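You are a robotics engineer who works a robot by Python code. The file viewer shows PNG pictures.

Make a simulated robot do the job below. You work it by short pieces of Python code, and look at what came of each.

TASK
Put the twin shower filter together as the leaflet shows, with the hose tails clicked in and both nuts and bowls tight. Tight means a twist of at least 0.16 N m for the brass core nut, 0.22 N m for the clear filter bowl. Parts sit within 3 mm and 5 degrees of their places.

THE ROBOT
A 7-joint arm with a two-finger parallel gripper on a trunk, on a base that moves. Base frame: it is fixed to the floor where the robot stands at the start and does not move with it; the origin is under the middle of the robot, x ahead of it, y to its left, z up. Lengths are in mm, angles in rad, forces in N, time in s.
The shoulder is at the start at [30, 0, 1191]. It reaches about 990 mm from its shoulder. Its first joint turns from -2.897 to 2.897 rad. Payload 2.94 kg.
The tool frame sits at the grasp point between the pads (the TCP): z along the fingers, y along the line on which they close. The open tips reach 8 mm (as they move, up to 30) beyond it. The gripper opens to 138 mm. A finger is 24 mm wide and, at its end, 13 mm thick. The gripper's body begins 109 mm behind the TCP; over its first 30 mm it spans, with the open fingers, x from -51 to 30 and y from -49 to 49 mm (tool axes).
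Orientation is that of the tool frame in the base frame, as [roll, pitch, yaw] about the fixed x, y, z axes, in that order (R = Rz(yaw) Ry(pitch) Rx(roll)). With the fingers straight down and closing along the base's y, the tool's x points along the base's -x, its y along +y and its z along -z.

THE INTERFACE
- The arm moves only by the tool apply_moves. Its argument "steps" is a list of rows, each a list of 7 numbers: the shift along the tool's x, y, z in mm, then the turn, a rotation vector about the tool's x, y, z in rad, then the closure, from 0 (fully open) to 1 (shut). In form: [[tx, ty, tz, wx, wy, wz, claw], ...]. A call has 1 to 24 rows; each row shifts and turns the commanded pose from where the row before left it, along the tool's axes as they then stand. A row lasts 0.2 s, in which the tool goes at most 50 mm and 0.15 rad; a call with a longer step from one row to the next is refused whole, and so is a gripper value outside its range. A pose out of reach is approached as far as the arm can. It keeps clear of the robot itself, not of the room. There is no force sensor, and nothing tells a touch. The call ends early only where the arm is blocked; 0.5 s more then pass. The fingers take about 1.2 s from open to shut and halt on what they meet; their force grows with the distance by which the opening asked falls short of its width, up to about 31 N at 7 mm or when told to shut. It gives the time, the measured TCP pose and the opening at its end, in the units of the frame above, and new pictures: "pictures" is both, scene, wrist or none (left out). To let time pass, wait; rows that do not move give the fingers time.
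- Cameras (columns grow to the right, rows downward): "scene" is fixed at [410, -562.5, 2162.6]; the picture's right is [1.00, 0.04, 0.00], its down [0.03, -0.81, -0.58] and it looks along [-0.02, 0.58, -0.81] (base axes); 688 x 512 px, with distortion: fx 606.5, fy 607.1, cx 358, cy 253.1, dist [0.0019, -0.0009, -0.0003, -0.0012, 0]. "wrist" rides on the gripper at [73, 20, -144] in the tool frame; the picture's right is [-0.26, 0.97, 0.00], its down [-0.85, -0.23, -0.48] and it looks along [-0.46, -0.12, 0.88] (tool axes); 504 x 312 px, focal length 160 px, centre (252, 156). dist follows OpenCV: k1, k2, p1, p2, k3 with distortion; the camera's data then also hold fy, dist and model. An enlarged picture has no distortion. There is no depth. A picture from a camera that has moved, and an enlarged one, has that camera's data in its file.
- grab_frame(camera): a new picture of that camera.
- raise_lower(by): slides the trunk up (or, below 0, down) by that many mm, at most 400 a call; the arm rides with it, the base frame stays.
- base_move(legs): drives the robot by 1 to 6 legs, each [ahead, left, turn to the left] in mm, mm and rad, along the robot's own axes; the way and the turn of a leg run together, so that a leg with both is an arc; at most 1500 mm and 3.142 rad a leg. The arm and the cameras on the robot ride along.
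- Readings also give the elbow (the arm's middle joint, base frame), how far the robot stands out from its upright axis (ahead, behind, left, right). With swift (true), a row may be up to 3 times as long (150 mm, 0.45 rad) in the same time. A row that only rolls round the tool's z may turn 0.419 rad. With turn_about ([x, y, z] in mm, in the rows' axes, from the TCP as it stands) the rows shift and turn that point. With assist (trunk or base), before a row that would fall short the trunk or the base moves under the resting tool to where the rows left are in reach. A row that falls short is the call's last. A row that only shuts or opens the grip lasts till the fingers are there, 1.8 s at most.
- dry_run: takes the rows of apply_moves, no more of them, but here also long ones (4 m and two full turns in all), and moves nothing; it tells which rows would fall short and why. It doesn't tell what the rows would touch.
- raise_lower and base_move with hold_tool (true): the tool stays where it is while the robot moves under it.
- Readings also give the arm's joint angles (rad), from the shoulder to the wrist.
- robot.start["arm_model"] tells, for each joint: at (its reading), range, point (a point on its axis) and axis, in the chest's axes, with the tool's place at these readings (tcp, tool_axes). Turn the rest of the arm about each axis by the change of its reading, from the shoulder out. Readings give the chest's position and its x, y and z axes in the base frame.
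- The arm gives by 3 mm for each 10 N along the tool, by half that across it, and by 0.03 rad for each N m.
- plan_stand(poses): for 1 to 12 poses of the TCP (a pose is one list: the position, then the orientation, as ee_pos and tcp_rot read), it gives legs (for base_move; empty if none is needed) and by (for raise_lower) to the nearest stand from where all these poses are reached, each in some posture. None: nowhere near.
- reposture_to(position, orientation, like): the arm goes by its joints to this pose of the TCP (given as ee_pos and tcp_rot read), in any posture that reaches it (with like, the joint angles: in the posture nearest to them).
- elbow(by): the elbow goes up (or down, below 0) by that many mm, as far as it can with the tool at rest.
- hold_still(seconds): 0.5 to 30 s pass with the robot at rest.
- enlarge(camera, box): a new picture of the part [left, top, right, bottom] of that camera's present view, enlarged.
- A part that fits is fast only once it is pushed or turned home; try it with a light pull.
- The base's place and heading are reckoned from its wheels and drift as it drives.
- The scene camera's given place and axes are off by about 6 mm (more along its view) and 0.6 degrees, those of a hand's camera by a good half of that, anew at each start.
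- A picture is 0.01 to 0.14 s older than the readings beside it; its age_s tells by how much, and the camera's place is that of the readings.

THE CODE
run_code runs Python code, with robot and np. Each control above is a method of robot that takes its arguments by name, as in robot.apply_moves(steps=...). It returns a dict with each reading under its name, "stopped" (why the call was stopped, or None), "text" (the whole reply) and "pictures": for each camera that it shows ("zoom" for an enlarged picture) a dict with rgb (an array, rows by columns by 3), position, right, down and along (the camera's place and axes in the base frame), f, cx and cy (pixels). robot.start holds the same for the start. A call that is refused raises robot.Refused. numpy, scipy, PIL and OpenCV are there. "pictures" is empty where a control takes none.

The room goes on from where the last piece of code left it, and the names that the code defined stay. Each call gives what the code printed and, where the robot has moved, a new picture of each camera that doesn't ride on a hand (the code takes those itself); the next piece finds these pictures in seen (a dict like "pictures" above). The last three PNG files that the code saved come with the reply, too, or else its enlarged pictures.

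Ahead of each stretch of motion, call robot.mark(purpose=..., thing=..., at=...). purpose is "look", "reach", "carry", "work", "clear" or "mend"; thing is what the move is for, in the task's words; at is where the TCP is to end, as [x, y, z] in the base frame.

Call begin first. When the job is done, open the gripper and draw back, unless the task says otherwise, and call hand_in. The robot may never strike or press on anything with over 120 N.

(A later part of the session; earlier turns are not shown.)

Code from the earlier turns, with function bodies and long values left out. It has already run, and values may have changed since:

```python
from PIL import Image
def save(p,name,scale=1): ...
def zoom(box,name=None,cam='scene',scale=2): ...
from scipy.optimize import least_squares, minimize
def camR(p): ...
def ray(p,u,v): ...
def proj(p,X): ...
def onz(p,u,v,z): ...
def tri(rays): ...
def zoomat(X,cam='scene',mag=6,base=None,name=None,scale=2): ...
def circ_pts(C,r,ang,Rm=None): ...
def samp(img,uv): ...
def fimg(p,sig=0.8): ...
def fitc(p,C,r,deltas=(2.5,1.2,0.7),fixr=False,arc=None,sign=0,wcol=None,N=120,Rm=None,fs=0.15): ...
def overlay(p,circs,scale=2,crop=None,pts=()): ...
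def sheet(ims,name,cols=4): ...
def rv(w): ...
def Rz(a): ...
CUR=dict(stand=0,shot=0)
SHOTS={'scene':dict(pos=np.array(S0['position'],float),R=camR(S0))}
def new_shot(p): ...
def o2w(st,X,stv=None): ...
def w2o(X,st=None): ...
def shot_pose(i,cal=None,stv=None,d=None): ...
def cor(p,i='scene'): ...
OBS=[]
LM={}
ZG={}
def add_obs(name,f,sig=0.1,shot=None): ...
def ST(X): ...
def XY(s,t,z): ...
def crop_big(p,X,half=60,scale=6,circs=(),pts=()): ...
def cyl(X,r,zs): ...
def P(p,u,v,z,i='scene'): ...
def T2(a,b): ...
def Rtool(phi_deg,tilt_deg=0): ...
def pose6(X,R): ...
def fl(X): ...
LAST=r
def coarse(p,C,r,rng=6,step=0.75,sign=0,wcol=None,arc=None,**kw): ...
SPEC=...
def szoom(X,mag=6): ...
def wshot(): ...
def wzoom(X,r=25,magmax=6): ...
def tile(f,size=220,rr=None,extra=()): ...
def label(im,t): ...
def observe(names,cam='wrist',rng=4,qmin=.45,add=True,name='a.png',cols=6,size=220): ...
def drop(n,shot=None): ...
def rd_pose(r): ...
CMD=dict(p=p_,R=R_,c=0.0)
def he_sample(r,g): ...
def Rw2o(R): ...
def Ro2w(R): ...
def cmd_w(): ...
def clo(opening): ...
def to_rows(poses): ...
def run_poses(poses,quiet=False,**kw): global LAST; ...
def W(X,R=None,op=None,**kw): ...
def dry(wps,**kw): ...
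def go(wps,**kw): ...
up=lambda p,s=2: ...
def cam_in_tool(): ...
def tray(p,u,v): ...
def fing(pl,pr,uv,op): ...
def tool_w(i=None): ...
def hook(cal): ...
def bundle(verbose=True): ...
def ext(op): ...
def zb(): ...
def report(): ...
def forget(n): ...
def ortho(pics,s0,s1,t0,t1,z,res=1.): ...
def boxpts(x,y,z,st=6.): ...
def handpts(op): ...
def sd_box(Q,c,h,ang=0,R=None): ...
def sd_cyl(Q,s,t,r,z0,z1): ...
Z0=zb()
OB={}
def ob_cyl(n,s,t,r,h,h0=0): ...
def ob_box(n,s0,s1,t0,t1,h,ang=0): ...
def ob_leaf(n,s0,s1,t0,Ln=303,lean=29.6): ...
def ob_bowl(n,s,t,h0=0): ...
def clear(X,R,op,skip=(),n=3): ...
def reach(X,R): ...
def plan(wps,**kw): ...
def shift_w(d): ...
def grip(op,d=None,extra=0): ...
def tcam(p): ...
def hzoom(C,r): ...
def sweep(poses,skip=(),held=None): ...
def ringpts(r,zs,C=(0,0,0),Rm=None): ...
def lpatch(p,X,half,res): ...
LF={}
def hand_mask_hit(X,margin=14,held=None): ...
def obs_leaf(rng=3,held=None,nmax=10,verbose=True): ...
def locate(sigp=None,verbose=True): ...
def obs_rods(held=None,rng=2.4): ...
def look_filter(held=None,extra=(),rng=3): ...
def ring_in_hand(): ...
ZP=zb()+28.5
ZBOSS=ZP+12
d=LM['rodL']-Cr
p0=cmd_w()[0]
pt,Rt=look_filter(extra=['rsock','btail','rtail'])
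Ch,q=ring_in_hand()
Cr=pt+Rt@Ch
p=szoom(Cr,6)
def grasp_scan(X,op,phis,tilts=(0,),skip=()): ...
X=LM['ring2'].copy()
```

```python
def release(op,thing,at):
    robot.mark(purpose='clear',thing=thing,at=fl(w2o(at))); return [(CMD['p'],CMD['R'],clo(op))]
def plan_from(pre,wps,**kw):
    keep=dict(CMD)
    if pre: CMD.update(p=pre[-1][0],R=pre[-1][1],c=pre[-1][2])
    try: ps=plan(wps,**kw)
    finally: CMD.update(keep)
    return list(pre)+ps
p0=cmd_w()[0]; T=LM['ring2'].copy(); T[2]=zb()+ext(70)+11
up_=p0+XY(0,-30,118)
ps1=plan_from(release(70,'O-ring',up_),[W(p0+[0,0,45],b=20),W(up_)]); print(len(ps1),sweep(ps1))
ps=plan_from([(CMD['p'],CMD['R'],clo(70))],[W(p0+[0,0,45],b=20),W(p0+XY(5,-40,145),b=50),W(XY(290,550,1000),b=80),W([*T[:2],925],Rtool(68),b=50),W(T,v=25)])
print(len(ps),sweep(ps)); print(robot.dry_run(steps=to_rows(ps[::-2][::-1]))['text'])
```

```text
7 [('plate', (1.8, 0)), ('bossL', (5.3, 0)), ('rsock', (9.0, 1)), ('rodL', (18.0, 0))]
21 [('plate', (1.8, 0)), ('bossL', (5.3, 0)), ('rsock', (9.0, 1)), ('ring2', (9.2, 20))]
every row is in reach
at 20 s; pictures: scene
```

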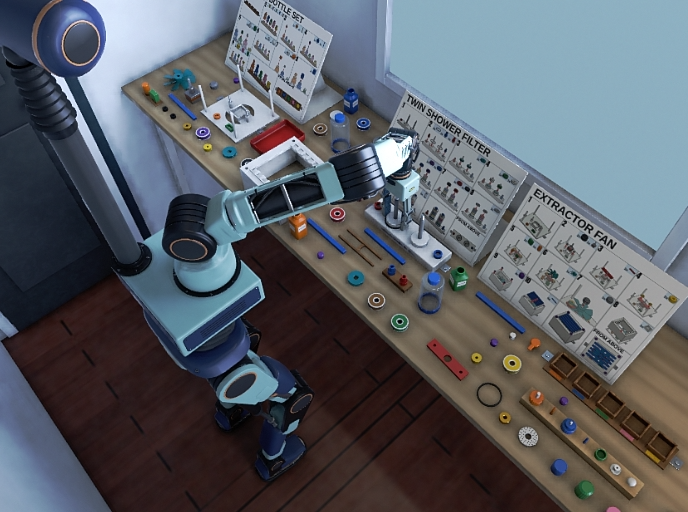

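```python
def clear_to(op,thing,wps,dryonly=False):
    ps=plan_from([(CMD['p'],CMD['R'],clo(op))],wps); print('clear',len(ps),sweep(ps))
    if dryonly: return
    robot.mark(purpose='clear',thing=thing,at=fl(wps[-1]['p'])); return run_poses(ps)
def move(purpose,thing,wps,at=None,skip=(),held=None,minclear=4,**kw):
    ps=plan(wps,**kw); sw=sweep(ps,skip,held); print(purpose,len(ps),sw)
    if sw[0][1][0]<minclear: raise Exception('too close')
    robot.mark(purpose=purpose,thing=thing,at=fl(wps[-1]['p'] if at is None else w2o(at))); r=run_poses(ps)
    if r['stopped']: raise Exception('stopped')
    return r
clear_to(70,'O-ring',[W(p0+[0,0,45],b=20),W(p0+XY(0,-40,120))])
move('reach','O-ring',[W(XY(290,550,1005),b=80),W([*T[:2],930],Rtool(68),b=50),W(T,v=25)],at=T-[0,0,9])
def look(names,rng=3,name='b.png',qmin=.6,size=220):
    wshot(); he_sample(LAST,CUR['w']); o=observe([k for k in names if k in LM],rng=rng,name=name,qmin=qmin,size=size); return o
o=look(['ring2','nutA','strA','ynut','yellow']); save(CUR['w'],'w.png',2)
pt,Rt=locate(); print('ring in tool',Rt.T@(o['ring2']['C']-pt), Rt.T@(LM['ring2']-pt))
```

```text
clear 7 [('plate', (1.8, 0)), ('bossL', (5.3, 0)), ('rsock', (9.0, 1)), ('rodL', (18.0, 0))]
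t 21.9 rows 7 st [-12.1  646.31 977.47] meas-cmd [-0.94  1.76  0.73] [ 0.41  0.43 -1.27] open 70.2 j [-2.238, -0.894, -2.063, 1.785, -0.911, 1.056, 0.524] trunk 42.0
reach 18 [('ring2', (9.2, 17)), ('rack', (17.6, 17)), ('nutA', (18.4, 17)), ('redplate', (20.5, 17))]
t 25.8 rows 18 st [494.29 494.45 837.75] meas-cmd [-0.6   2.75 -1.25] [ 2.08 -0.17 -1.84] open 70.2 j [-1.763, -1.473, -2.152, 0.815, -1.077, 1.234, -1.082] trunk 42.0
  ring2 d [ 1.09 -2.01] r 25.42 q 0.93 
  nutA d [ 1.12 -1.65] r 4.76 q 0.88 
  strA d [ 0.7  -1.79] r 21.65 q 0.83 
  ynut d [ 1.3  -2.18] r 3.29 q 0.77 
  yellow d [ 0.89 -2.01] r 19.24 q 1.00 
locate n=5 d [ 0.4   1.91  0.32  0.34 -0.13 -0.6 ] sd [0.23 0.24 0.25] res med 0.15 []
vision tcp [493.42 495.56 838.06] vision-cmd [-0.88  1.11  0.31] [ 1.78  0.48 -2.17] tips over bench 11.34
ring in tool [ 3.71 -0.59 36.93] [ 1.43 -0.37 36.94]
at 26 s; pictures: scene, b.png, w.png
```

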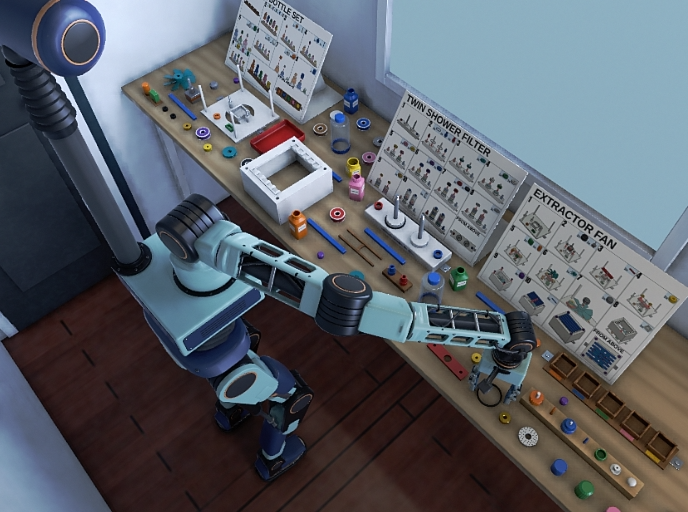

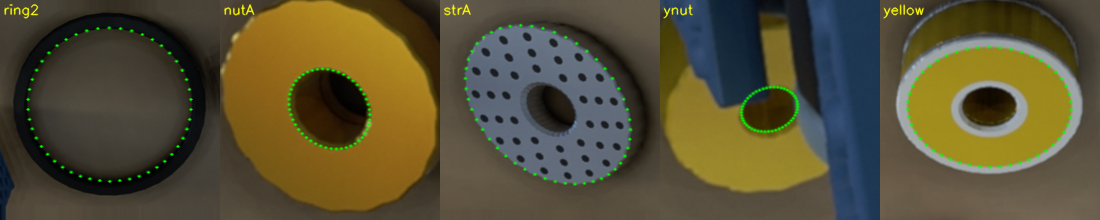

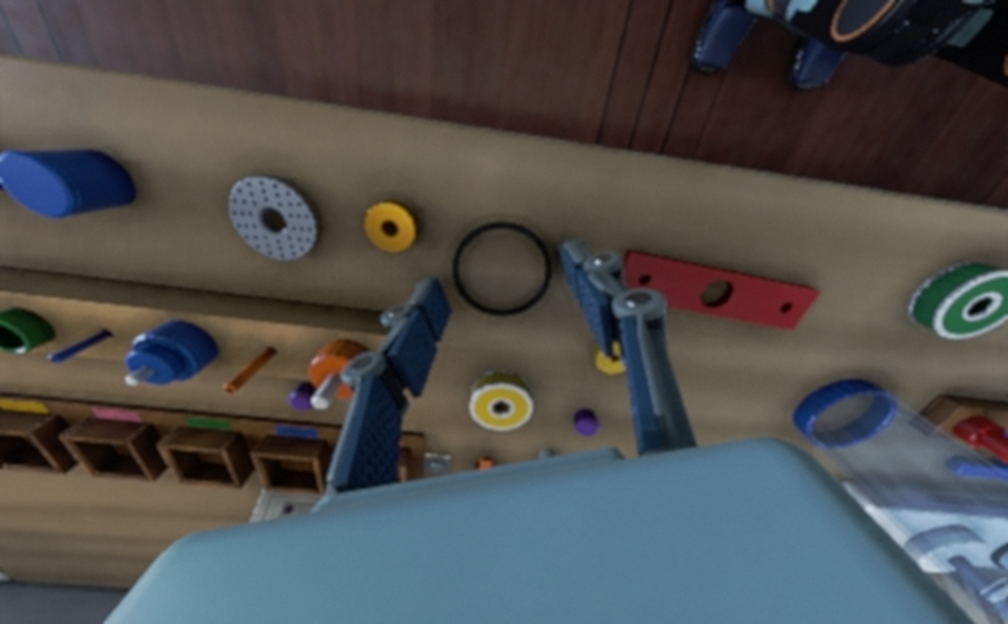

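```python
drop('ynut')
def final_grip(d,op,v=8,extra=0):
    ps=plan([W(cmd_w()[0]+d,v=v)]); ps+=[(ps[-1][0],ps[-1][1],clo(op))]*(1+extra); return run_poses(ps)
d=LM['ring2']-pt; d[2]=zb()+30.7-pt[2]; print(ST(d))
r=final_grip(d,54,extra=1)
wshot(); Ch,q=ring_in_hand()
assert 57.5<r['opening']<60.5 and np.abs(Ch[:2]).max()<3
OB.pop('ring2'); LM['ring2_old']=LM.pop('ring2')
for o_ in OBS:
    if o_['n']=='ring2': o_['n']='ring2_old'
p0=cmd_w()[0]; Rr=LM['rodR']; Rp=Rtool(52); T=np.array([*Rr[:2],ZBOSS+7.5])-Rp@Ch-XY(-.8,.8,0)
move('carry','O-ring',[W(p0+[0,0,50],b=25),W(XY(330,570,1015),Rtool(60),b=80),W([*T[:2],1015],Rp,b=40),W(T,v=32)],at=T-[0,0,17],held=(59,ringpts(30,[30])))
pt,Rt=look_filter(extra=['bsock','btail','rtail']); Ch,q=ring_in_hand(); Cr=pt+Rt@Ch; print('ring',ST(Cr),'to rod',ST(Rr-Cr))
Image.fromarray(overlay(q,[],2)).save('a.png')
```

```text
[ 0.88 -1.11 -7.98]
t 27.7 rows 4 st [495.17 493.34 829.77] meas-cmd [-1.07  0.03  0.83] [ 1.65 -1.27 -1.85] open 59.4 j [-1.772, -1.466, -2.203, 0.812, -1.028, 1.208, -1.098] trunk 42.0
in hand [-0.74  0.12 28.  ] 25.26 0.88 [-1.26 -0.13 28.  ] 30.1 0.71
carry 18 [('bossR', (6.5, 17)), ('bsock', (15.5, 17)), ('nutA', (17.6, 0)), ('plate', (18.0, 17))]
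t 31.8 rows 18 st [ 81.9  684.27 875.38] meas-cmd [-2.05  1.17  0.62] [5.16 1.87 2.41] open 59.4 j [-2.271, -1.114, -2.269, 1.548, -0.983, 0.963, 0.19] trunk 42.0
[('rodL', np.float64(3.0), 0.87), ('rodR', np.float64(3.02), 0.72)]
leaf 5 of 7
  btail d [ 0.79 -0.39] r 4.04 q 1.00 
  rtail d [ 0.97 -0.38] r 4.06 q 1.00 
locate n=9 d [-0.06  0.57 -0.55  0.31  1.31 -0.22] sd [0.14 0.11 0.09] res med 0.09 [('lf1', 1.75), ('lf3', 0.35), ('lf15', 2.14)]
vision tcp [ 80.87 684.42 875.4 ] vision-cmd [-1.03  0.14  0.02] [2.51 4.23 3.62] tips over bench 47.43
in hand [-0.87  0.03 28.  ] 25.37 0.82 [-1.26 -0.09 28.  ] 29.98 0.62
ring [ 80.65 685.55 847.4 ] to rod [ 0.34  0.51 90.45]
at 32 s; pictures: scene, a.png
```

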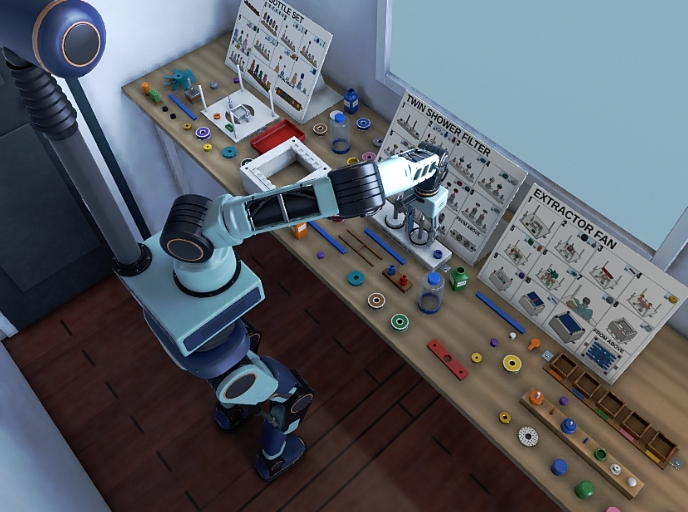

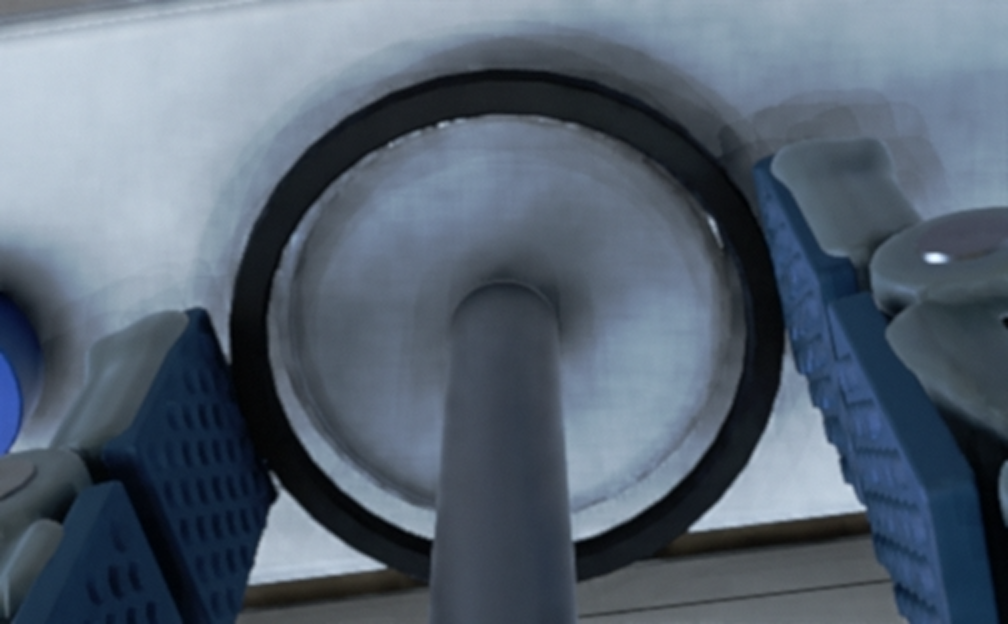

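```python
for n in ['lf1','lf15','lf3']: drop(n)
p0=cmd_w()[0]; d=XY(.3,.3,0)
go([W(p0+d+[0,0,-3.5],b=1.5,v=7),W(p0+d+[0,0,-17.3],v=7)])
pt,Rt=look_filter(extra=['bsock','btail','rtail'])
q=hzoom([0,0,28],36); Image.fromarray(overlay(q,[],1.5)).save('a.png')
p=szoom(pt-[0,0,28],6); Image.fromarray(overlay(p,[],2)[150:900,300:1100]).save('b.png')
X=LM['btail']-[0,0,17]; print(ST(LM['btail']),ST(LM['rtail'])); grasp_scan(X,28,[30,45,60,75],skip=['btail'])
X=LM['rtail']-[0,0,17]; grasp_scan(X,28,[30,45,60,75],skip=['rtail','btail'])
```

```text
t 32.6 rows 3 st [ 82.2  684.57 858.08] meas-cmd [-0.08  1.15  0.62] [5.76 2.67 2.42] open 59.4 j [-2.278, -1.14, -2.285, 1.543, -1.002, 0.942, 0.197] trunk 42.0
[('rodL', np.float64(2.64), 0.57), ('rodR', np.float64(3.01), 0.7)]
leaf 1 of 3
  rtail d [-0.5  -0.08] r 4.04 q 0.99 
locate n=3 d [ 0.16 -0.57 -0.64 -0.34 -0.13  1.99] sd [0.19 0.15 0.12] res med 0.12 []
vision tcp [ 81.51 683.94 859.52] vision-cmd [-0.69 -0.63  1.44] [2.8  6.42 3.67] tips over bench 31.55
[ 96.27 563.99 841.07] [140.25 563.73 841.04]
30 0 reach 451 [('rtail', 5.1), ('holder', 11.2), ('H', 29.3)]
45 0 reach 451 [('rtail', 6.7), ('holder', 11.2), ('H', 30.9)]
60 0 reach 451 [('rtail', 5.0), ('holder', 11.2), ('H', 29.3)]
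75 0 reach 451 [('rtail', 4.5), ('holder', 11.2), ('H', 29.1)]
30 0 reach 470 [('holder', 11.2), ('bowlA', 14.8), ('bar2', 36.5)]
45 0 reach 470 [('holder', 11.2), ('bowlA', 16.9), ('bar2', 39.6)]
60 0 reach 470 [('holder', 11.2), ('bowlA', 16.2), ('bar2', 45.1)]
75 0 reach 470 [('holder', 11.2), ('bowlA', 15.0), ('brownA', 45.4)]
at 33 s; pictures: scene, a.png, b.png
```

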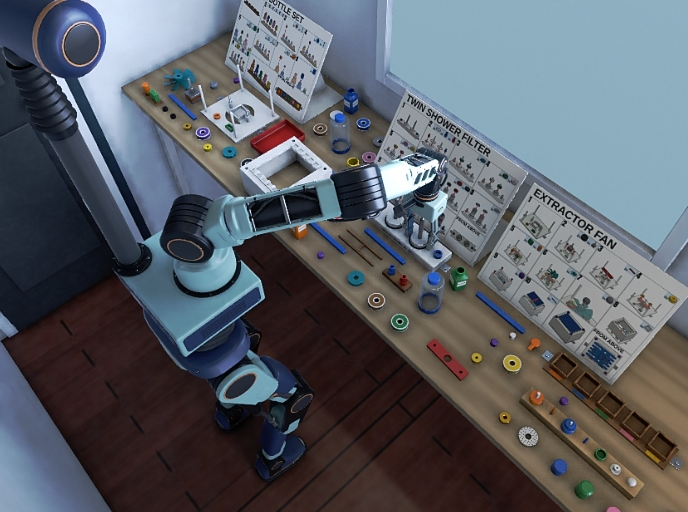

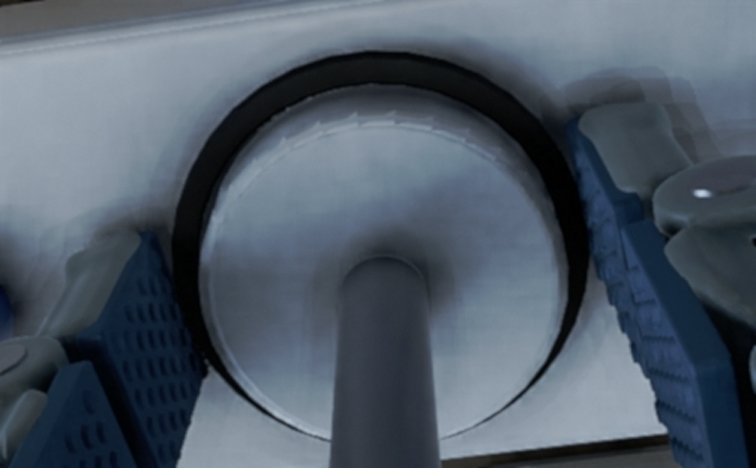

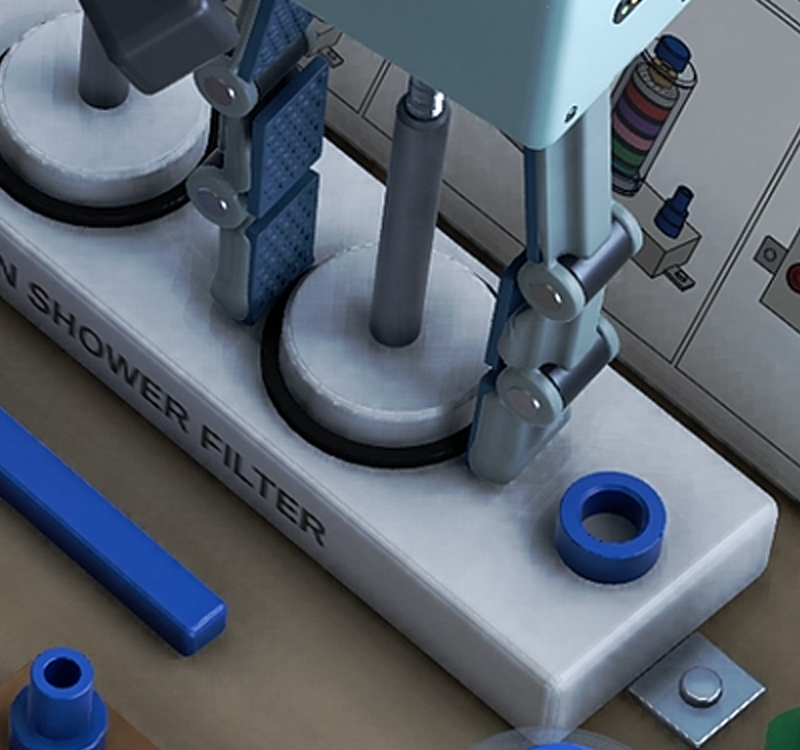

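```python
p0=cmd_w()[0]; T=LM['btail']+[0,0,ext(26)+5]-XY(-.8,.6,0)
clear_to(70,'O-ring',[W(p0+[0,0,36],b=16),W(p0+CMD['R'][:,0]*38+[0,0,44])])
move('reach','blue hose tail',[W(T+[0,0,24],Rtool(45),op=26,b=18),W(T,v=15)],at=T-[0,0,20])
o=look(['btail','rtail','tealA','brownA','green','bsock','rsock']); obs_rods(); save(CUR['w'],'w.png',2)
pt,Rt=locate(); print('tail in tool',Rt.T@(LM['btail']-pt))
```

```text
clear 5 [('plate', (2.4, 0)), ('bossR', (4.8, 0)), ('bsock', (6.5, 1)), ('rodR', (17.7, 0))]
t 34.2 rows 5 st [ 87.5  646.94 902.08] meas-cmd [ 1.24 -0.85 -1.38] [-0.76 -2.67  2.41] open 69.6 j [-2.171, -1.016, -2.232, 1.7, -0.977, 0.944, 0.209] trunk 42.0
reach 6 [('btail', (5.5, 5)), ('rtail', (8.6, 5)), ('holder', (33.2, 5)), ('rodR', (39.8, 0))]
t 35.9 rows 6 st [ 97.07 563.39 876.04] meas-cmd [-1.24  1.84 -0.94] [ 1.03 -1.81  2.58] open 26.1 j [-2.018, -0.958, -2.25, 1.976, -1.098, 0.796, 0.426] trunk 42.0
  btail d [0.67 0.7 ] r 4.08 q 1.00 
  rtail d [1.12 0.59] r 4.10 q 0.68 
  tealA d [ 0.15 -0.07] r 22.02 q 0.93 
  brownA d [ 0.71 -0.2 ] r 19.52 q 1.00 
  green d [ 1.37 -0.3 ] r 19.50 q 1.00 
  bsock d [0.85 1.29] r 7.16 q 0.93 
  rsock d [-1.13  2.04] r 7.15 q 0.78 
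[]
locate n=7 d [-0.33  0.27 -1.44  0.02 -0.34  0.32] sd [0.23 0.22 0.19] res med 0.15 []
vision tcp [ 95.71 563.38 875.98] vision-cmd [-1.36 -0.01 -0.06] [1.7  0.71 2.82] tips over bench 46.62
tail in tool [-0.55 -0.59 34.91]
at 36 s; pictures: scene, b.png, w.png
```

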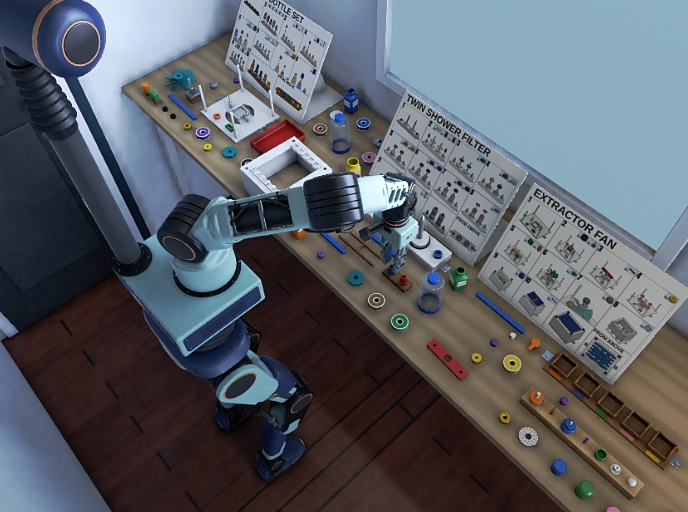

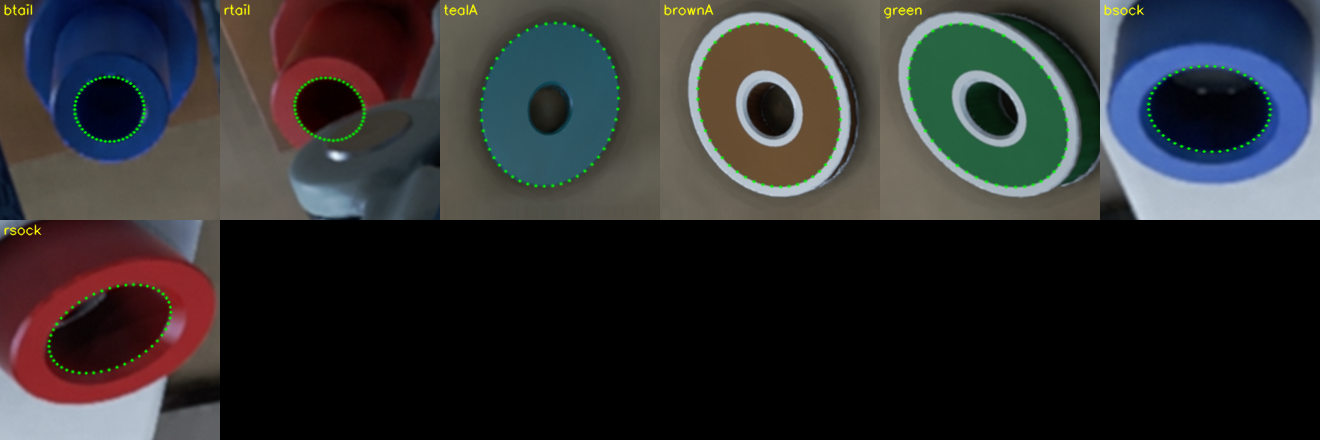

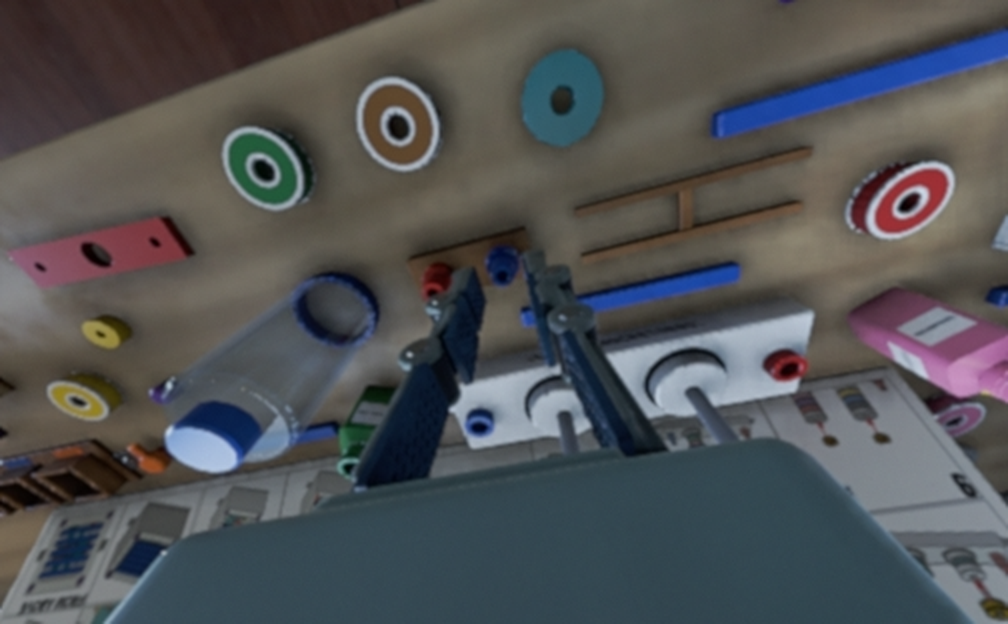

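```python
drop('rtail')
d=LM['btail']+[0,0,15]-pt; print(ST(d))
r=final_grip(d,5,v=12,extra=1)
o=look(['btail','tealA','brownA','green','bsock','rsock'],name=None); drop('btail'); pt,Rt=locate()
def tail_in_hand(z=15.):
    q=hzoom([0,0,z+5],16); C=coarse(q,np.array([0,0,z]),4.05,3,.4,sign=1); f=fitc(q,C,4.05,sign=1,deltas=(1,.7,.5)); print('tail in hand',f['C'],round(f['r'],3),round(f['q'],2)); return f,q
f,q=tail_in_hand(pt[2]-LM['btail'][2]); Image.fromarray(overlay(q,[f],1.5)).save('a.png')
```

```text
[  0.56   0.61 -19.91]
t 37.7 rows 5 st [ 97.63 564.   856.13] meas-cmd [-0.73  2.42  0.27] [ 1.03 -1.81  2.58] open 14.1 j [-2.025, -1.009, -2.264, 1.962, -1.157, 0.791, 0.459] trunk 42.0
  btail d [-0.04  0.39] r 4.18 q 0.89 
  tealA d [-0.75 -0.27] r 22.03 q 0.89 
  brownA d [-0.27 -0.32] r 19.50 q 1.00 
  green d [ 0.33 -0.41] r 19.49 q 1.00 
  bsock d [0.19 2.06] r 8.15 q 0.91 
  rsock d [-1.78  1.41] r 7.03 q 0.81 
locate n=5 d [ 0.67 -0.23 -1.25 -0.29  0.75  0.23] sd [0.22 0.21 0.17] res med 0.08 [('bsock', 0.38)]
vision tcp [ 96.46 564.74 856.51] vision-cmd [-1.17  0.73  0.39] [ 0.8  -0.16  3.28] tips over bench 27.54
tail in hand [ 0.78 -0.23 15.45] 4.19 0.9
at 38 s; pictures: scene, a.png
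```

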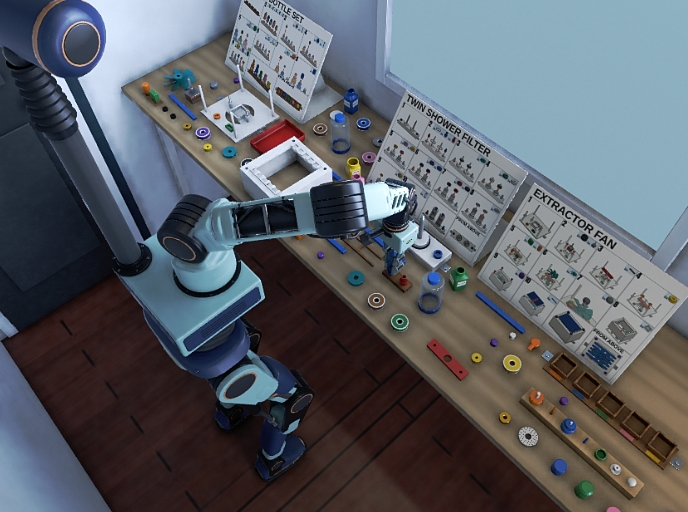

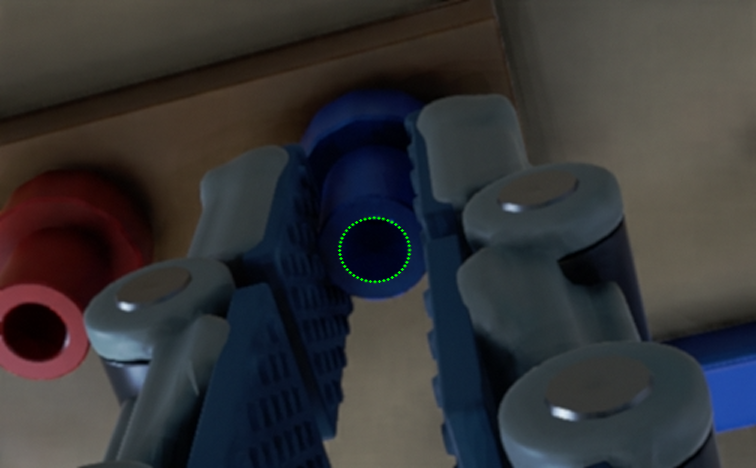

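```python
def retire(n):
    OB.pop(n,None)
    if n in LM:
        LM[n+'_old']=LM.pop(n)
        if n in ZG: ZG[n+'_old']=ZG.pop(n)
        for o_ in OBS:
            if o_['n']==n: o_['n']=n+'_old'
drop('bsock'); retire('btail'); Ch=f['C'].copy()
p0=cmd_w()[0]; Sx=LM['bsock']; Rp=Rtool(45); T=np.array([*Sx[:2],838.5+7+40])-Rp@Ch-XY(-1,.4,0)
TAILPTS=np.vstack([ringpts(10.5,[33,44]),ringpts(6.8,[56])])
move('carry','blue hose tail',[W(p0+[0,0,22],v=14,b=5),W(p0+[0,0,68],b=25),W(T+[0,0,26],Rp,b=20),W(T,v=18)],at=T-[0,0,19],held=(14,TAILPTS),skip=['holder'])
pt,Rt=look_filter(held=TAILPTS,extra=['rsock','rtail']); f,q=tail_in_hand(Ch[2]); Ct=pt+Rt@f['C']; print('tail top',ST(Ct),'to socket',ST(Sx-Ct))
Image.fromarray(overlay(q,[f],1.5)).save('a.png')
p=szoom(Ct-[0,0,30],6); Image.fromarray(crop_big(p,Ct-[0,0,32],80,5,cyl(Ct,10.5,[Ct[2]-18,Ct[2]-28])+cyl(Ct,6.5,[Ct[2]-40]))).save('b.png')
```

```text
carry 9 [('bsock', (7.6, 8)), ('rtail', (12.3, 0)), ('plate', (17.6, 8)), ('rodR', (25.8, 6))]
t 40.0 rows 9 st [149.89 685.92 900.95] meas-cmd [-0.28  2.   -0.95] [ 1.03 -1.81  2.58] open 14.1 j [-2.161, -1.155, -2.18, 1.431, -1.011, 1.089, 0.171] trunk 42.0
[('rodL', np.float64(3.36), 0.45), ('rodR', np.float64(3.02), 0.87)]
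leaf 8 of 13
  rsock d [-0.87  1.35] r 7.26 q 0.93 
  rtail d [0.56 0.45] r 4.07 q 0.97 
locate n=11 d [-1.    0.27 -1.24 -1.85 -0.24  0.23] sd [0.15 0.17 0.16] res med 0.27 [('lf1', 1.91), ('lf2', 1.74), ('lf5', 1.34), ('lf8', 0.69), ('lf9', 1.12)]
vision tcp [149.38 686.74 900.69] vision-cmd [-0.51  0.82 -0.26] [0.19 0.1  4.04] tips over bench 71.72
tail in hand [-0.49  0.   15.45] 5.409 0.53
tail top [149.38 687.23 885.24] to socket [ -0.26  -1.69 -47.6 ]
at 40 s; pictures: scene, a.png, b.png
```

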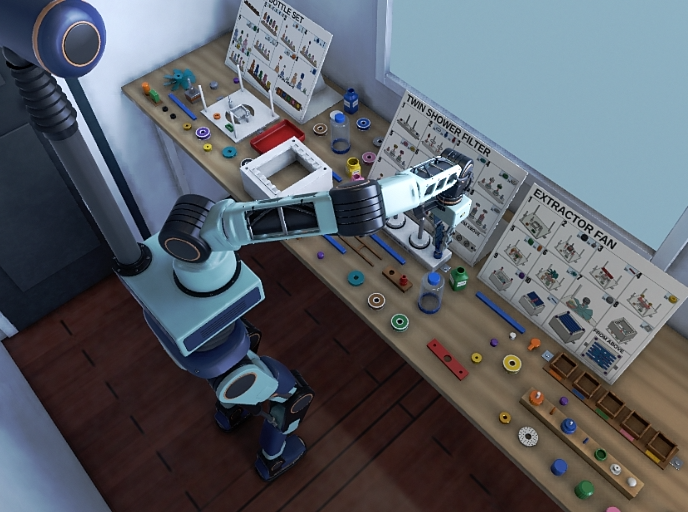

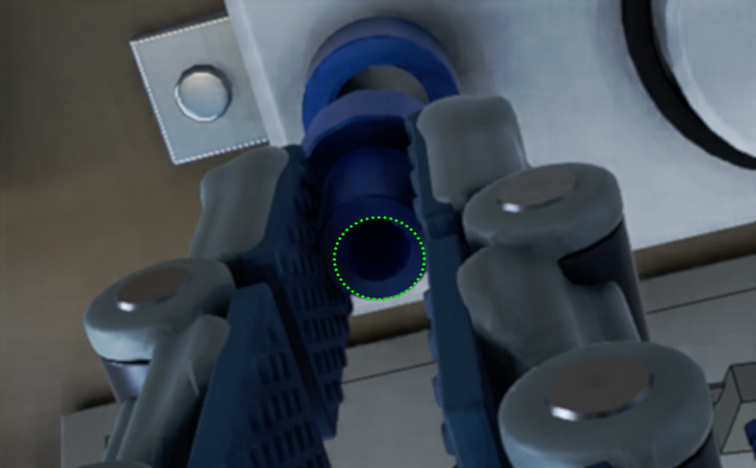

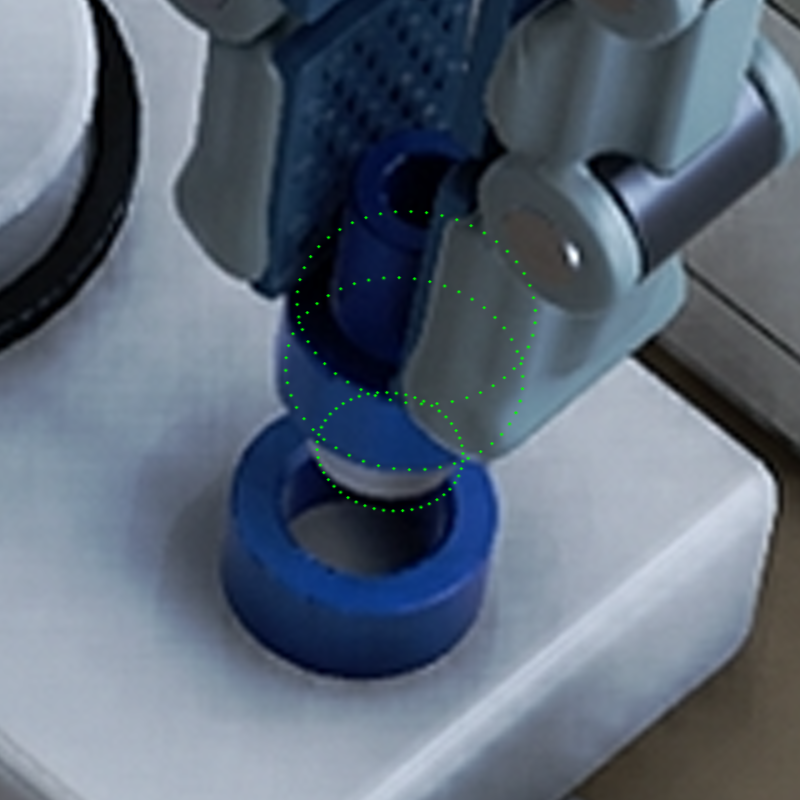

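```python
def fix_leaf():
    good=[n for n in LF if sum(o_['n']==n and o_['shot']!='scene' for o_ in OBS)>=1]; Pn=np.array([LM[n] for n in good]); c=Pn.mean(0); nrm=np.linalg.svd(Pn-c)[2][2]
    print('leaf plane res',np.round((Pn-c)@nrm,2),ST(nrm))
    o0,R0=shot_pose('scene')
    for n in LF:
        if n not in good: d=LM[n]-o0; LM[n]=o0+d*((c-o0)@nrm)/(d@nrm)
bundle(); fix_leaf(); pt,Rt=report()
for n in ['rodL','rodR','rsock','bsock']: print(n,ST(LM[n]))
Sx=LM['bsock']; Ct=pt+Rt@Ch; print('to socket',ST(Sx-Ct), 'axis tilt',ST(Rt[:,2])*1e3)
p=cor(p); Image.fromarray(crop_big(p,Ct-[0,0,32],60,7,cyl(Ct,10.5,[Ct[2]-18,Ct[2]-28])+cyl(Ct,6.5,[Ct[2]-37])+cyl(Sx,11.7,[Sx[2]+.6])+cyl(Ct,7,[Ct[2]]))).save('b.png')
```

```text
cost 44.6 n 159 wrist [2.09 1.   2.47] [-3.47 -6.34  2.62] stand [  0.98   0.47 -17.22] shot d [-0.93  0.02 -0.61 -0.89 -0.63  0.23]
 worst [('bsock', 'scene', 0.7), ('rodR', 1, 0.66), ('bsock', 1, 0.53), ('rodL', 1, 0.47), ('nutA', 1, 0.38)]
leaf plane res [ 0.2  -0.3  -0.38  0.43  0.03 -0.7  -0.16 -0.31  0.58  0.35  0.26] [ 0.    0.87 -0.5 ]
vision tcp [149.91 687.   901.37] vision-cmd [-0.34  0.82  0.42] [1.15 0.49 4.04] tips over bench 72.23
rodL [-12.68 686.98 938.33]
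rodR [ 81.43 686.42 938.28]
rsock [-80.66 687.35 837.75]
bsock [149.53 685.93 837.71]
to socket [ -0.61  -0.31 -48.21] axis tilt [   -0.49     1.15 -1000.  ]
at 40 s; pictures: b.png
```

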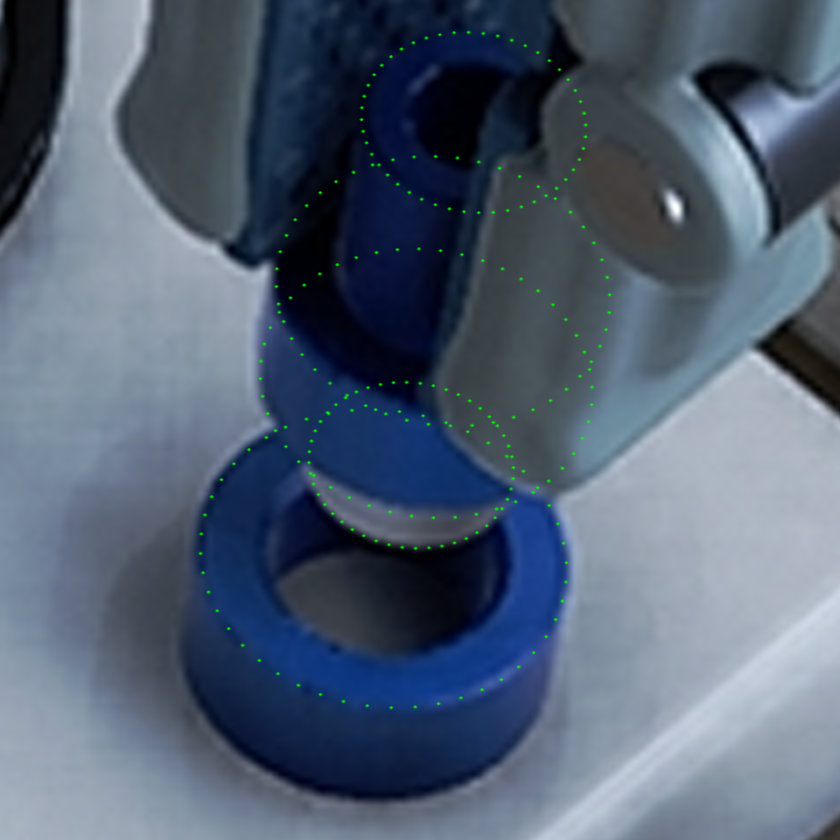

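```python
p0=cmd_w()[0]; d=XY(-.6,-.3,0)
go([W(p0+d+[0,0,-5],b=2,v=8),W(p0+d+[0,0,-15],v=6)])
robot.mark(purpose='work',thing='blue hose tail',at=fl(w2o(p0+d+[0,0,-20.2])))
go([W(p0+d+[0,0,-26],v=4)])
def tail_state(Sx,name='b.png'):
    pt,Rt=look_filter(held=TAILPTS,extra=['rtail','btail2']); Ct=pt+Rt@Ch; print('tail top (if no slip)',ST(Ct),'to socket',ST(Sx-Ct))
    q=hzoom([0,0,20],16); p=szoom(Ct-[0,0,30],6)
    sheet([overlay(q,[(Ch,4.1)],1.5),crop_big(p,Sx+[0,0,10],47,5,cyl(Sx,10.5,[Sx[2]+.7,Sx[2]+10]))],name,2); return pt,Rt
pt,Rt=tail_state(Sx)
```

```text
t 41.0 rows 3 st [149.65 685.88 885.95] meas-cmd [-1.73  1.82  0.25] [ 1.03 -1.81  2.58] open 14.1 j [-2.168, -1.178, -2.194, 1.429, -1.026, 1.07, 0.178] trunk 42.0
t 41.8 rows 3 st [149.65 685.88 874.95] meas-cmd [0.32 2.17 5.05] [ 1.08 -4.64  2.58] open 14.1 j [-2.171, -1.189, -2.199, 1.426, -1.035, 1.063, 0.182] trunk 42.0
[('rodR', np.float64(2.99), 0.97)]
leaf 5 of 6
locate n=6 d [ 0.36 -0.49 -0.47  0.07 -0.18 -0.35] sd [0.17 0.29 0.36] res med 0.06 []
vision tcp [149.17 686.84 881.75] vision-cmd [-0.48  0.96  6.8 ] [ 2.51 -1.52  3.55] tips over bench 52.60
tail top (if no slip) [149.42 686.1  866.3 ] to socket [  0.1   -0.17 -28.58]
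at 42 s; pictures: scene, b.png
```

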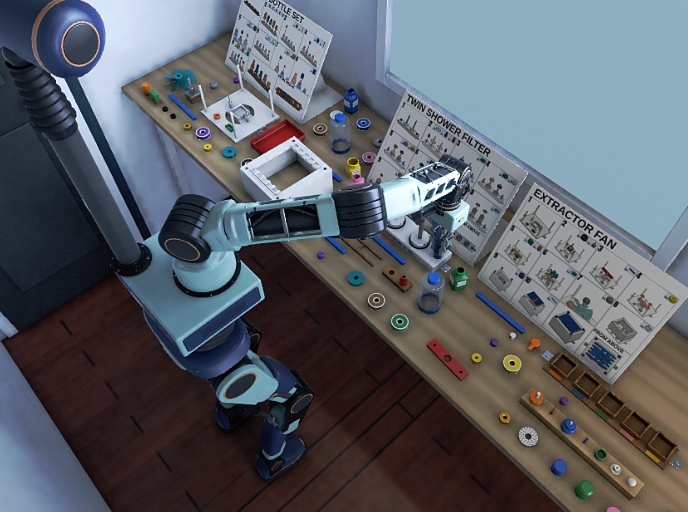

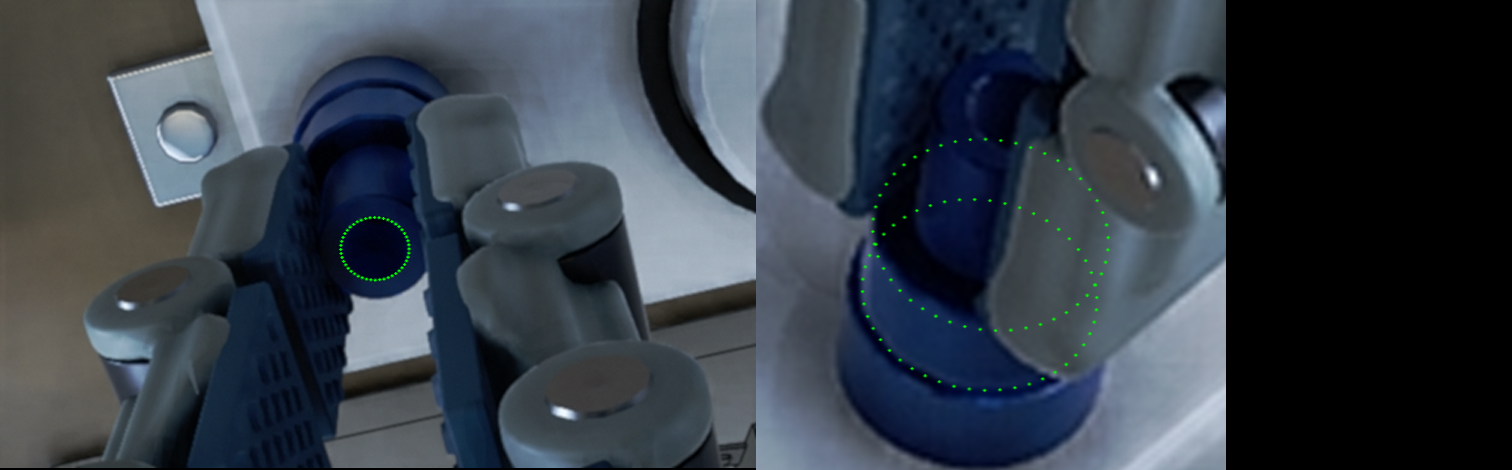

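```python
zs=pt[2]; p0=cmd_w()[0]
go([W([p0[0],p0[1],zs-.4+2.3],v=5)])
pt,Rt=tail_state(Sx); print('rose by',pt[2]-zs)
```

```text
t 42.5 rows 2 st [149.65 685.88 883.65] meas-cmd [ 0.39  2.1  -3.65] [ 1.08 -4.64  2.58] open 14.1 j [-2.164, -1.182, -2.197, 1.438, -1.035, 1.058, 0.185] trunk 42.0
[('rodR', np.float64(2.99), 0.95)]
leaf 5 of 6
locate n=6 d [ 0.44 -0.47 -0.49  0.07 -0.09 -0.38] sd [0.17 0.29 0.36] res med 0.06 []
vision tcp [149.22 686.8  881.79] vision-cmd [-0.42  0.92 -1.85] [ 3.73 -0.68  3.58] tips over bench 52.65
tail top (if no slip) [149.47 686.08 866.34] to socket [  0.06  -0.14 -28.63]
rose by 0.047231524897028976
at 43 s; pictures: scene, b.png
```

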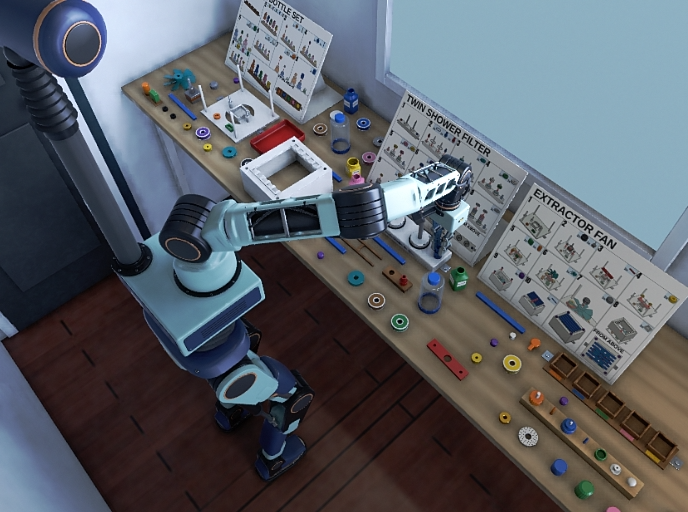

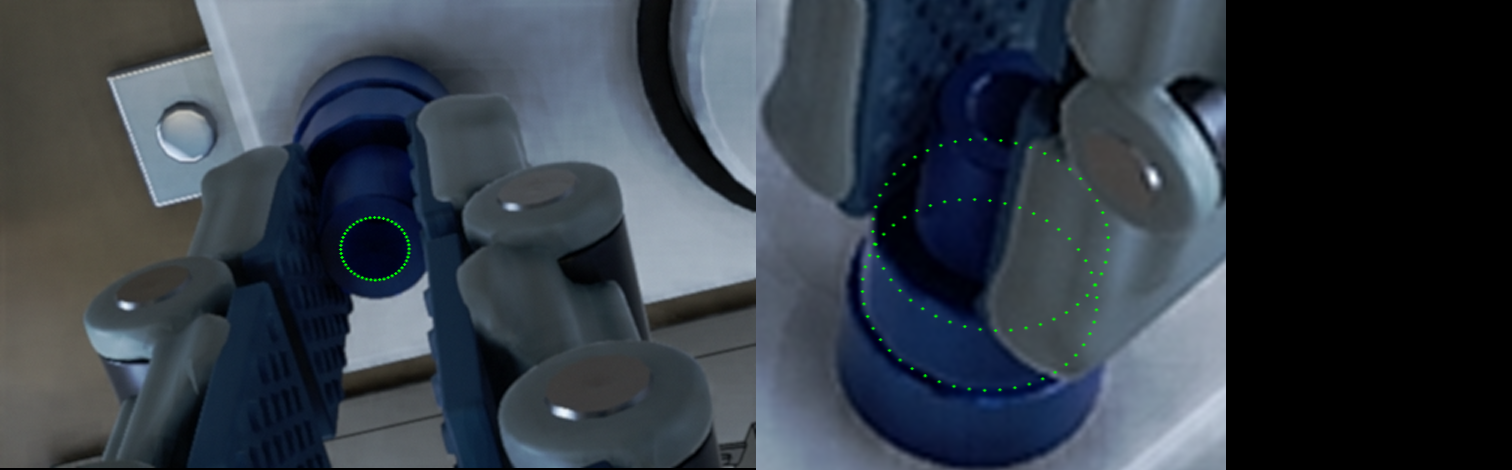

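```python
LM['btail2']=np.array([*Sx[:2],866.3]); SPEC['btail2']=(4.05,dict(sign=1,deltas=(1,.7,.5))); SPEC['rtail2']=SPEC['btail2']; SPEC['rtail']=SPEC['btail2']
s,t,_=ST(Sx); OB['btail2']=lambda Q,s=s,t=t:np.minimum(sd_cyl(Q,s,t,10.5,Z0+38,Z0+50),sd_cyl(Q,s,t,7,Z0+38,Z0+68))
p0=cmd_w()[0]; T=LM['rtail']+[0,0,ext(26)+5]-XY(-1.2,.3,0)
clear_to(26,'blue hose tail',[W(p0+[0,0,14],b=8),W(p0+XY(-2,-24,24))])
move('reach','red hose tail',[W(T+[0,0,24],b=18),W(T,v=15)],at=T-[0,0,20])
o=look(['rtail','tealA','brownA','green','btail2','rsock']); drop('btail2'); pt,Rt=locate(); print('tail in tool',Rt.T@(LM['rtail']-pt))
```

```text
clear 4 [('btail2', (1.0, 0)), ('bsock', (16.3, 0)), ('bossR', (22.9, 0)), ('rodR', (24.7, 2))]
t 44.2 rows 4 st [147.65 661.88 907.65] meas-cmd [ 0.21  3.01 -0.15] [ 1.8  -5.34  2.57] open 26.1 j [-2.1, -1.107, -2.166, 1.546, -1.019, 1.054, 0.206] trunk 42.0
reach 6 [('rtail', (5.5, 5)), ('bowlA', (16.3, 5)), ('btail2', (16.8, 0)), ('rodR', (28.3, 0))]
t 45.9 rows 6 st [141.95 563.72 876.27] meas-cmd [-1.09  0.92 -0.87] [ 1.8  -5.34  2.57] open 26.1 j [-1.929, -1.011, -2.218, 1.904, -1.114, 0.85, 0.319] trunk 42.0
  rtail d [0.21 0.12] r 4.05 q 0.99 
  tealA d [0.39 0.41] r 21.90 q 0.85 
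  brownA d [0.11 0.4 ] r 19.32 q 1.00 
  green d [-0.19  0.33] r 19.31 q 1.00 
  btail2 d [0.36 0.17] r 3.92 q 1.00 
  rsock d [0.42 0.29] r 7.01 q 0.81 
locate n=5 d [-0.35  0.04  0.47 -0.86  0.03  0.49] sd [0.25 0.2  0.19] res med 0.07 []
vision tcp [141.04 563.11 876.81] vision-cmd [-0.91 -0.61  0.54] [ 5.73 -0.8   2.45] tips over bench 47.28
tail in tool [-0.7   0.32 35.51]
at 46 s; pictures: scene, b.png
```

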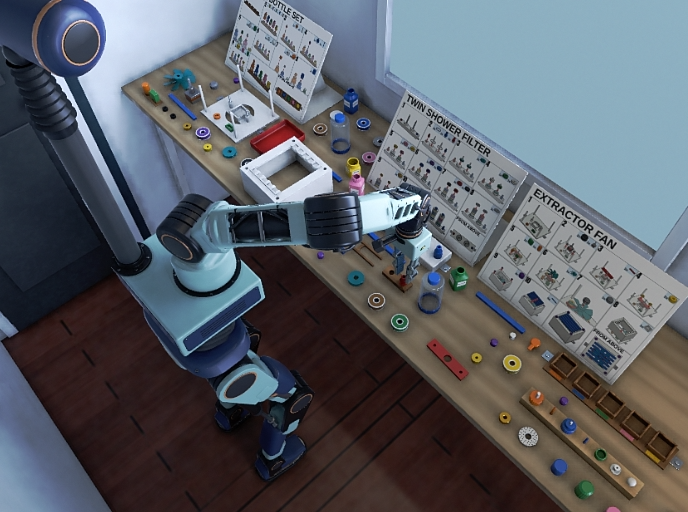

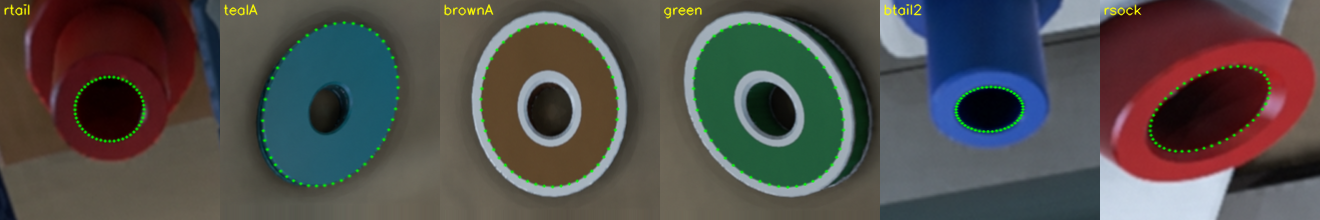

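```python
add_obs('btail2',o['btail2'],.1); observe(['btail2'],'scene',rng=2,name=None)
d=LM['rtail']+[0,0,15]-pt; print(ST(d))
r=final_grip(d,5,v=12,extra=1)
o=look(['tealA','brownA','green','btail2','rsock'],name=None); pt,Rt=locate()
f,q=tail_in_hand(pt[2]-LM['rtail'][2]); Ch=f['C'].copy()
assert 13<r['opening']<15 and f['q']>.7 and np.abs(Ch[:2]).max()<2.5
retire('rtail')
p0=cmd_w()[0]; Sx=LM['rsock']; Rp=Rtool(45); T=np.array([*Sx[:2],838.5+5+38])-Rp@Ch-XY(-.8,.8,0)
move('carry','red hose tail',[W(p0+[0,0,22],v=14,b=5),W(p0+[0,0,66],b=25),W(T+XY(5,-70,26),b=50),W(T+[0,0,24],Rp,b=18),W(T,v=18)],at=T-[0,0,16],held=(14,TAILPTS),skip=['holder'])
pt,Rt=look_filter(held=TAILPTS,extra=['btail2','red']); f,q=tail_in_hand(Ch[2]); Ct=pt+Rt@Ch; print('tail top',ST(Ct),'to socket',ST(Sx-Ct),'tilt',ST(Rt[:,2])*1e3)
p=szoom(Ct-[0,0,30],6); sheet([overlay(q,[f],1.5),crop_big(p,Ct-[0,0,28],55,6,cyl(Ct,10.5,[Ct[2]-18,Ct[2]-28])+cyl(Ct,6.5,[Ct[2]-37])+cyl(Sx,11.7,[Sx[2]+.6]))],'b.png',2)
```

```text
btail2 d [-0.06  0.19] r 3.98 q 0.99 
[ -0.29   0.91 -20.51]
t 47.8 rows 5 st [141.65 564.62 855.77] meas-cmd [-0.92  1.29  0.43] [ 0.36 -3.95  2.58] open 13.8 j [-1.955, -1.049, -2.251, 1.888, -1.15, 0.827, 0.342] trunk 42.0
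  tealA d [0.62 0.11] r 21.90 q 0.83 
  brownA d [0.05 0.23] r 19.28 q 1.00 
  green d [-0.43  0.15] r 19.27 q 1.00 
  btail2 d [ 1.54 -3.14] r 3.95 q 0.47 REJ
  rsock d [0.71 0.07] r 8.09 q 0.84 
locate n=4 d [-0.2   0.22  0.75 -1.15 -0.05  0.8 ] sd [0.23 0.22 0.22] res med 0.15 []
vision tcp [140.48 565.53 856.2 ] vision-cmd [-1.18  0.91  0.43] [ 1.6  -1.41  2.97] tips over bench 27.07
tail in hand [ 1.56 -0.17 14.9 ] 4.112 0.94
carry 12 [('rsock', (3.0, 11)), ('plate', (13.0, 11)), ('bowlA', (22.5, 1)), ('rodL', (29.9, 11))]
Traceback (most recent call last):
  File "code48", line 10, in <module>
    move('carry','red hose tail',[W(p0+[0,0,22],v=14,b=5),W(p0+[0,0,66],b=25),W(T+XY(5,-70,26),b=50),W(T+[0,0,24],Rp,b=18),W(T,v=18)],at=T-[0,0,16],held=(14,TAILPTS),skip=['holder'])
    ~~~~^^^^^^^^^^^^^^^^^^^^^^^^^^^^^^^^^^^^^^^^^^^^^^^^^^^^^^^^^^^^^^^^^^^^^^^^^^^^^^^^^^^^^^^^^^^^^^^^^^^^^^^^^^^^^^^^^^^^^^^^^^^^^^^^^^^^^^^^^^^^^^^^^^^^^^^^^^^^^^^^^^^^^^^^^^^^^^
  File "code38", line 8, in move
    if sw[0][1][0]<minclear: raise Exception('too close')
                             ^^^^^^^^^^^^^^^^^^^^^^^^^^^^
Exception: too close
at 48 s; pictures: scene, 338_zoom.png, 339_zoom.png, 340_zoom.png
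```

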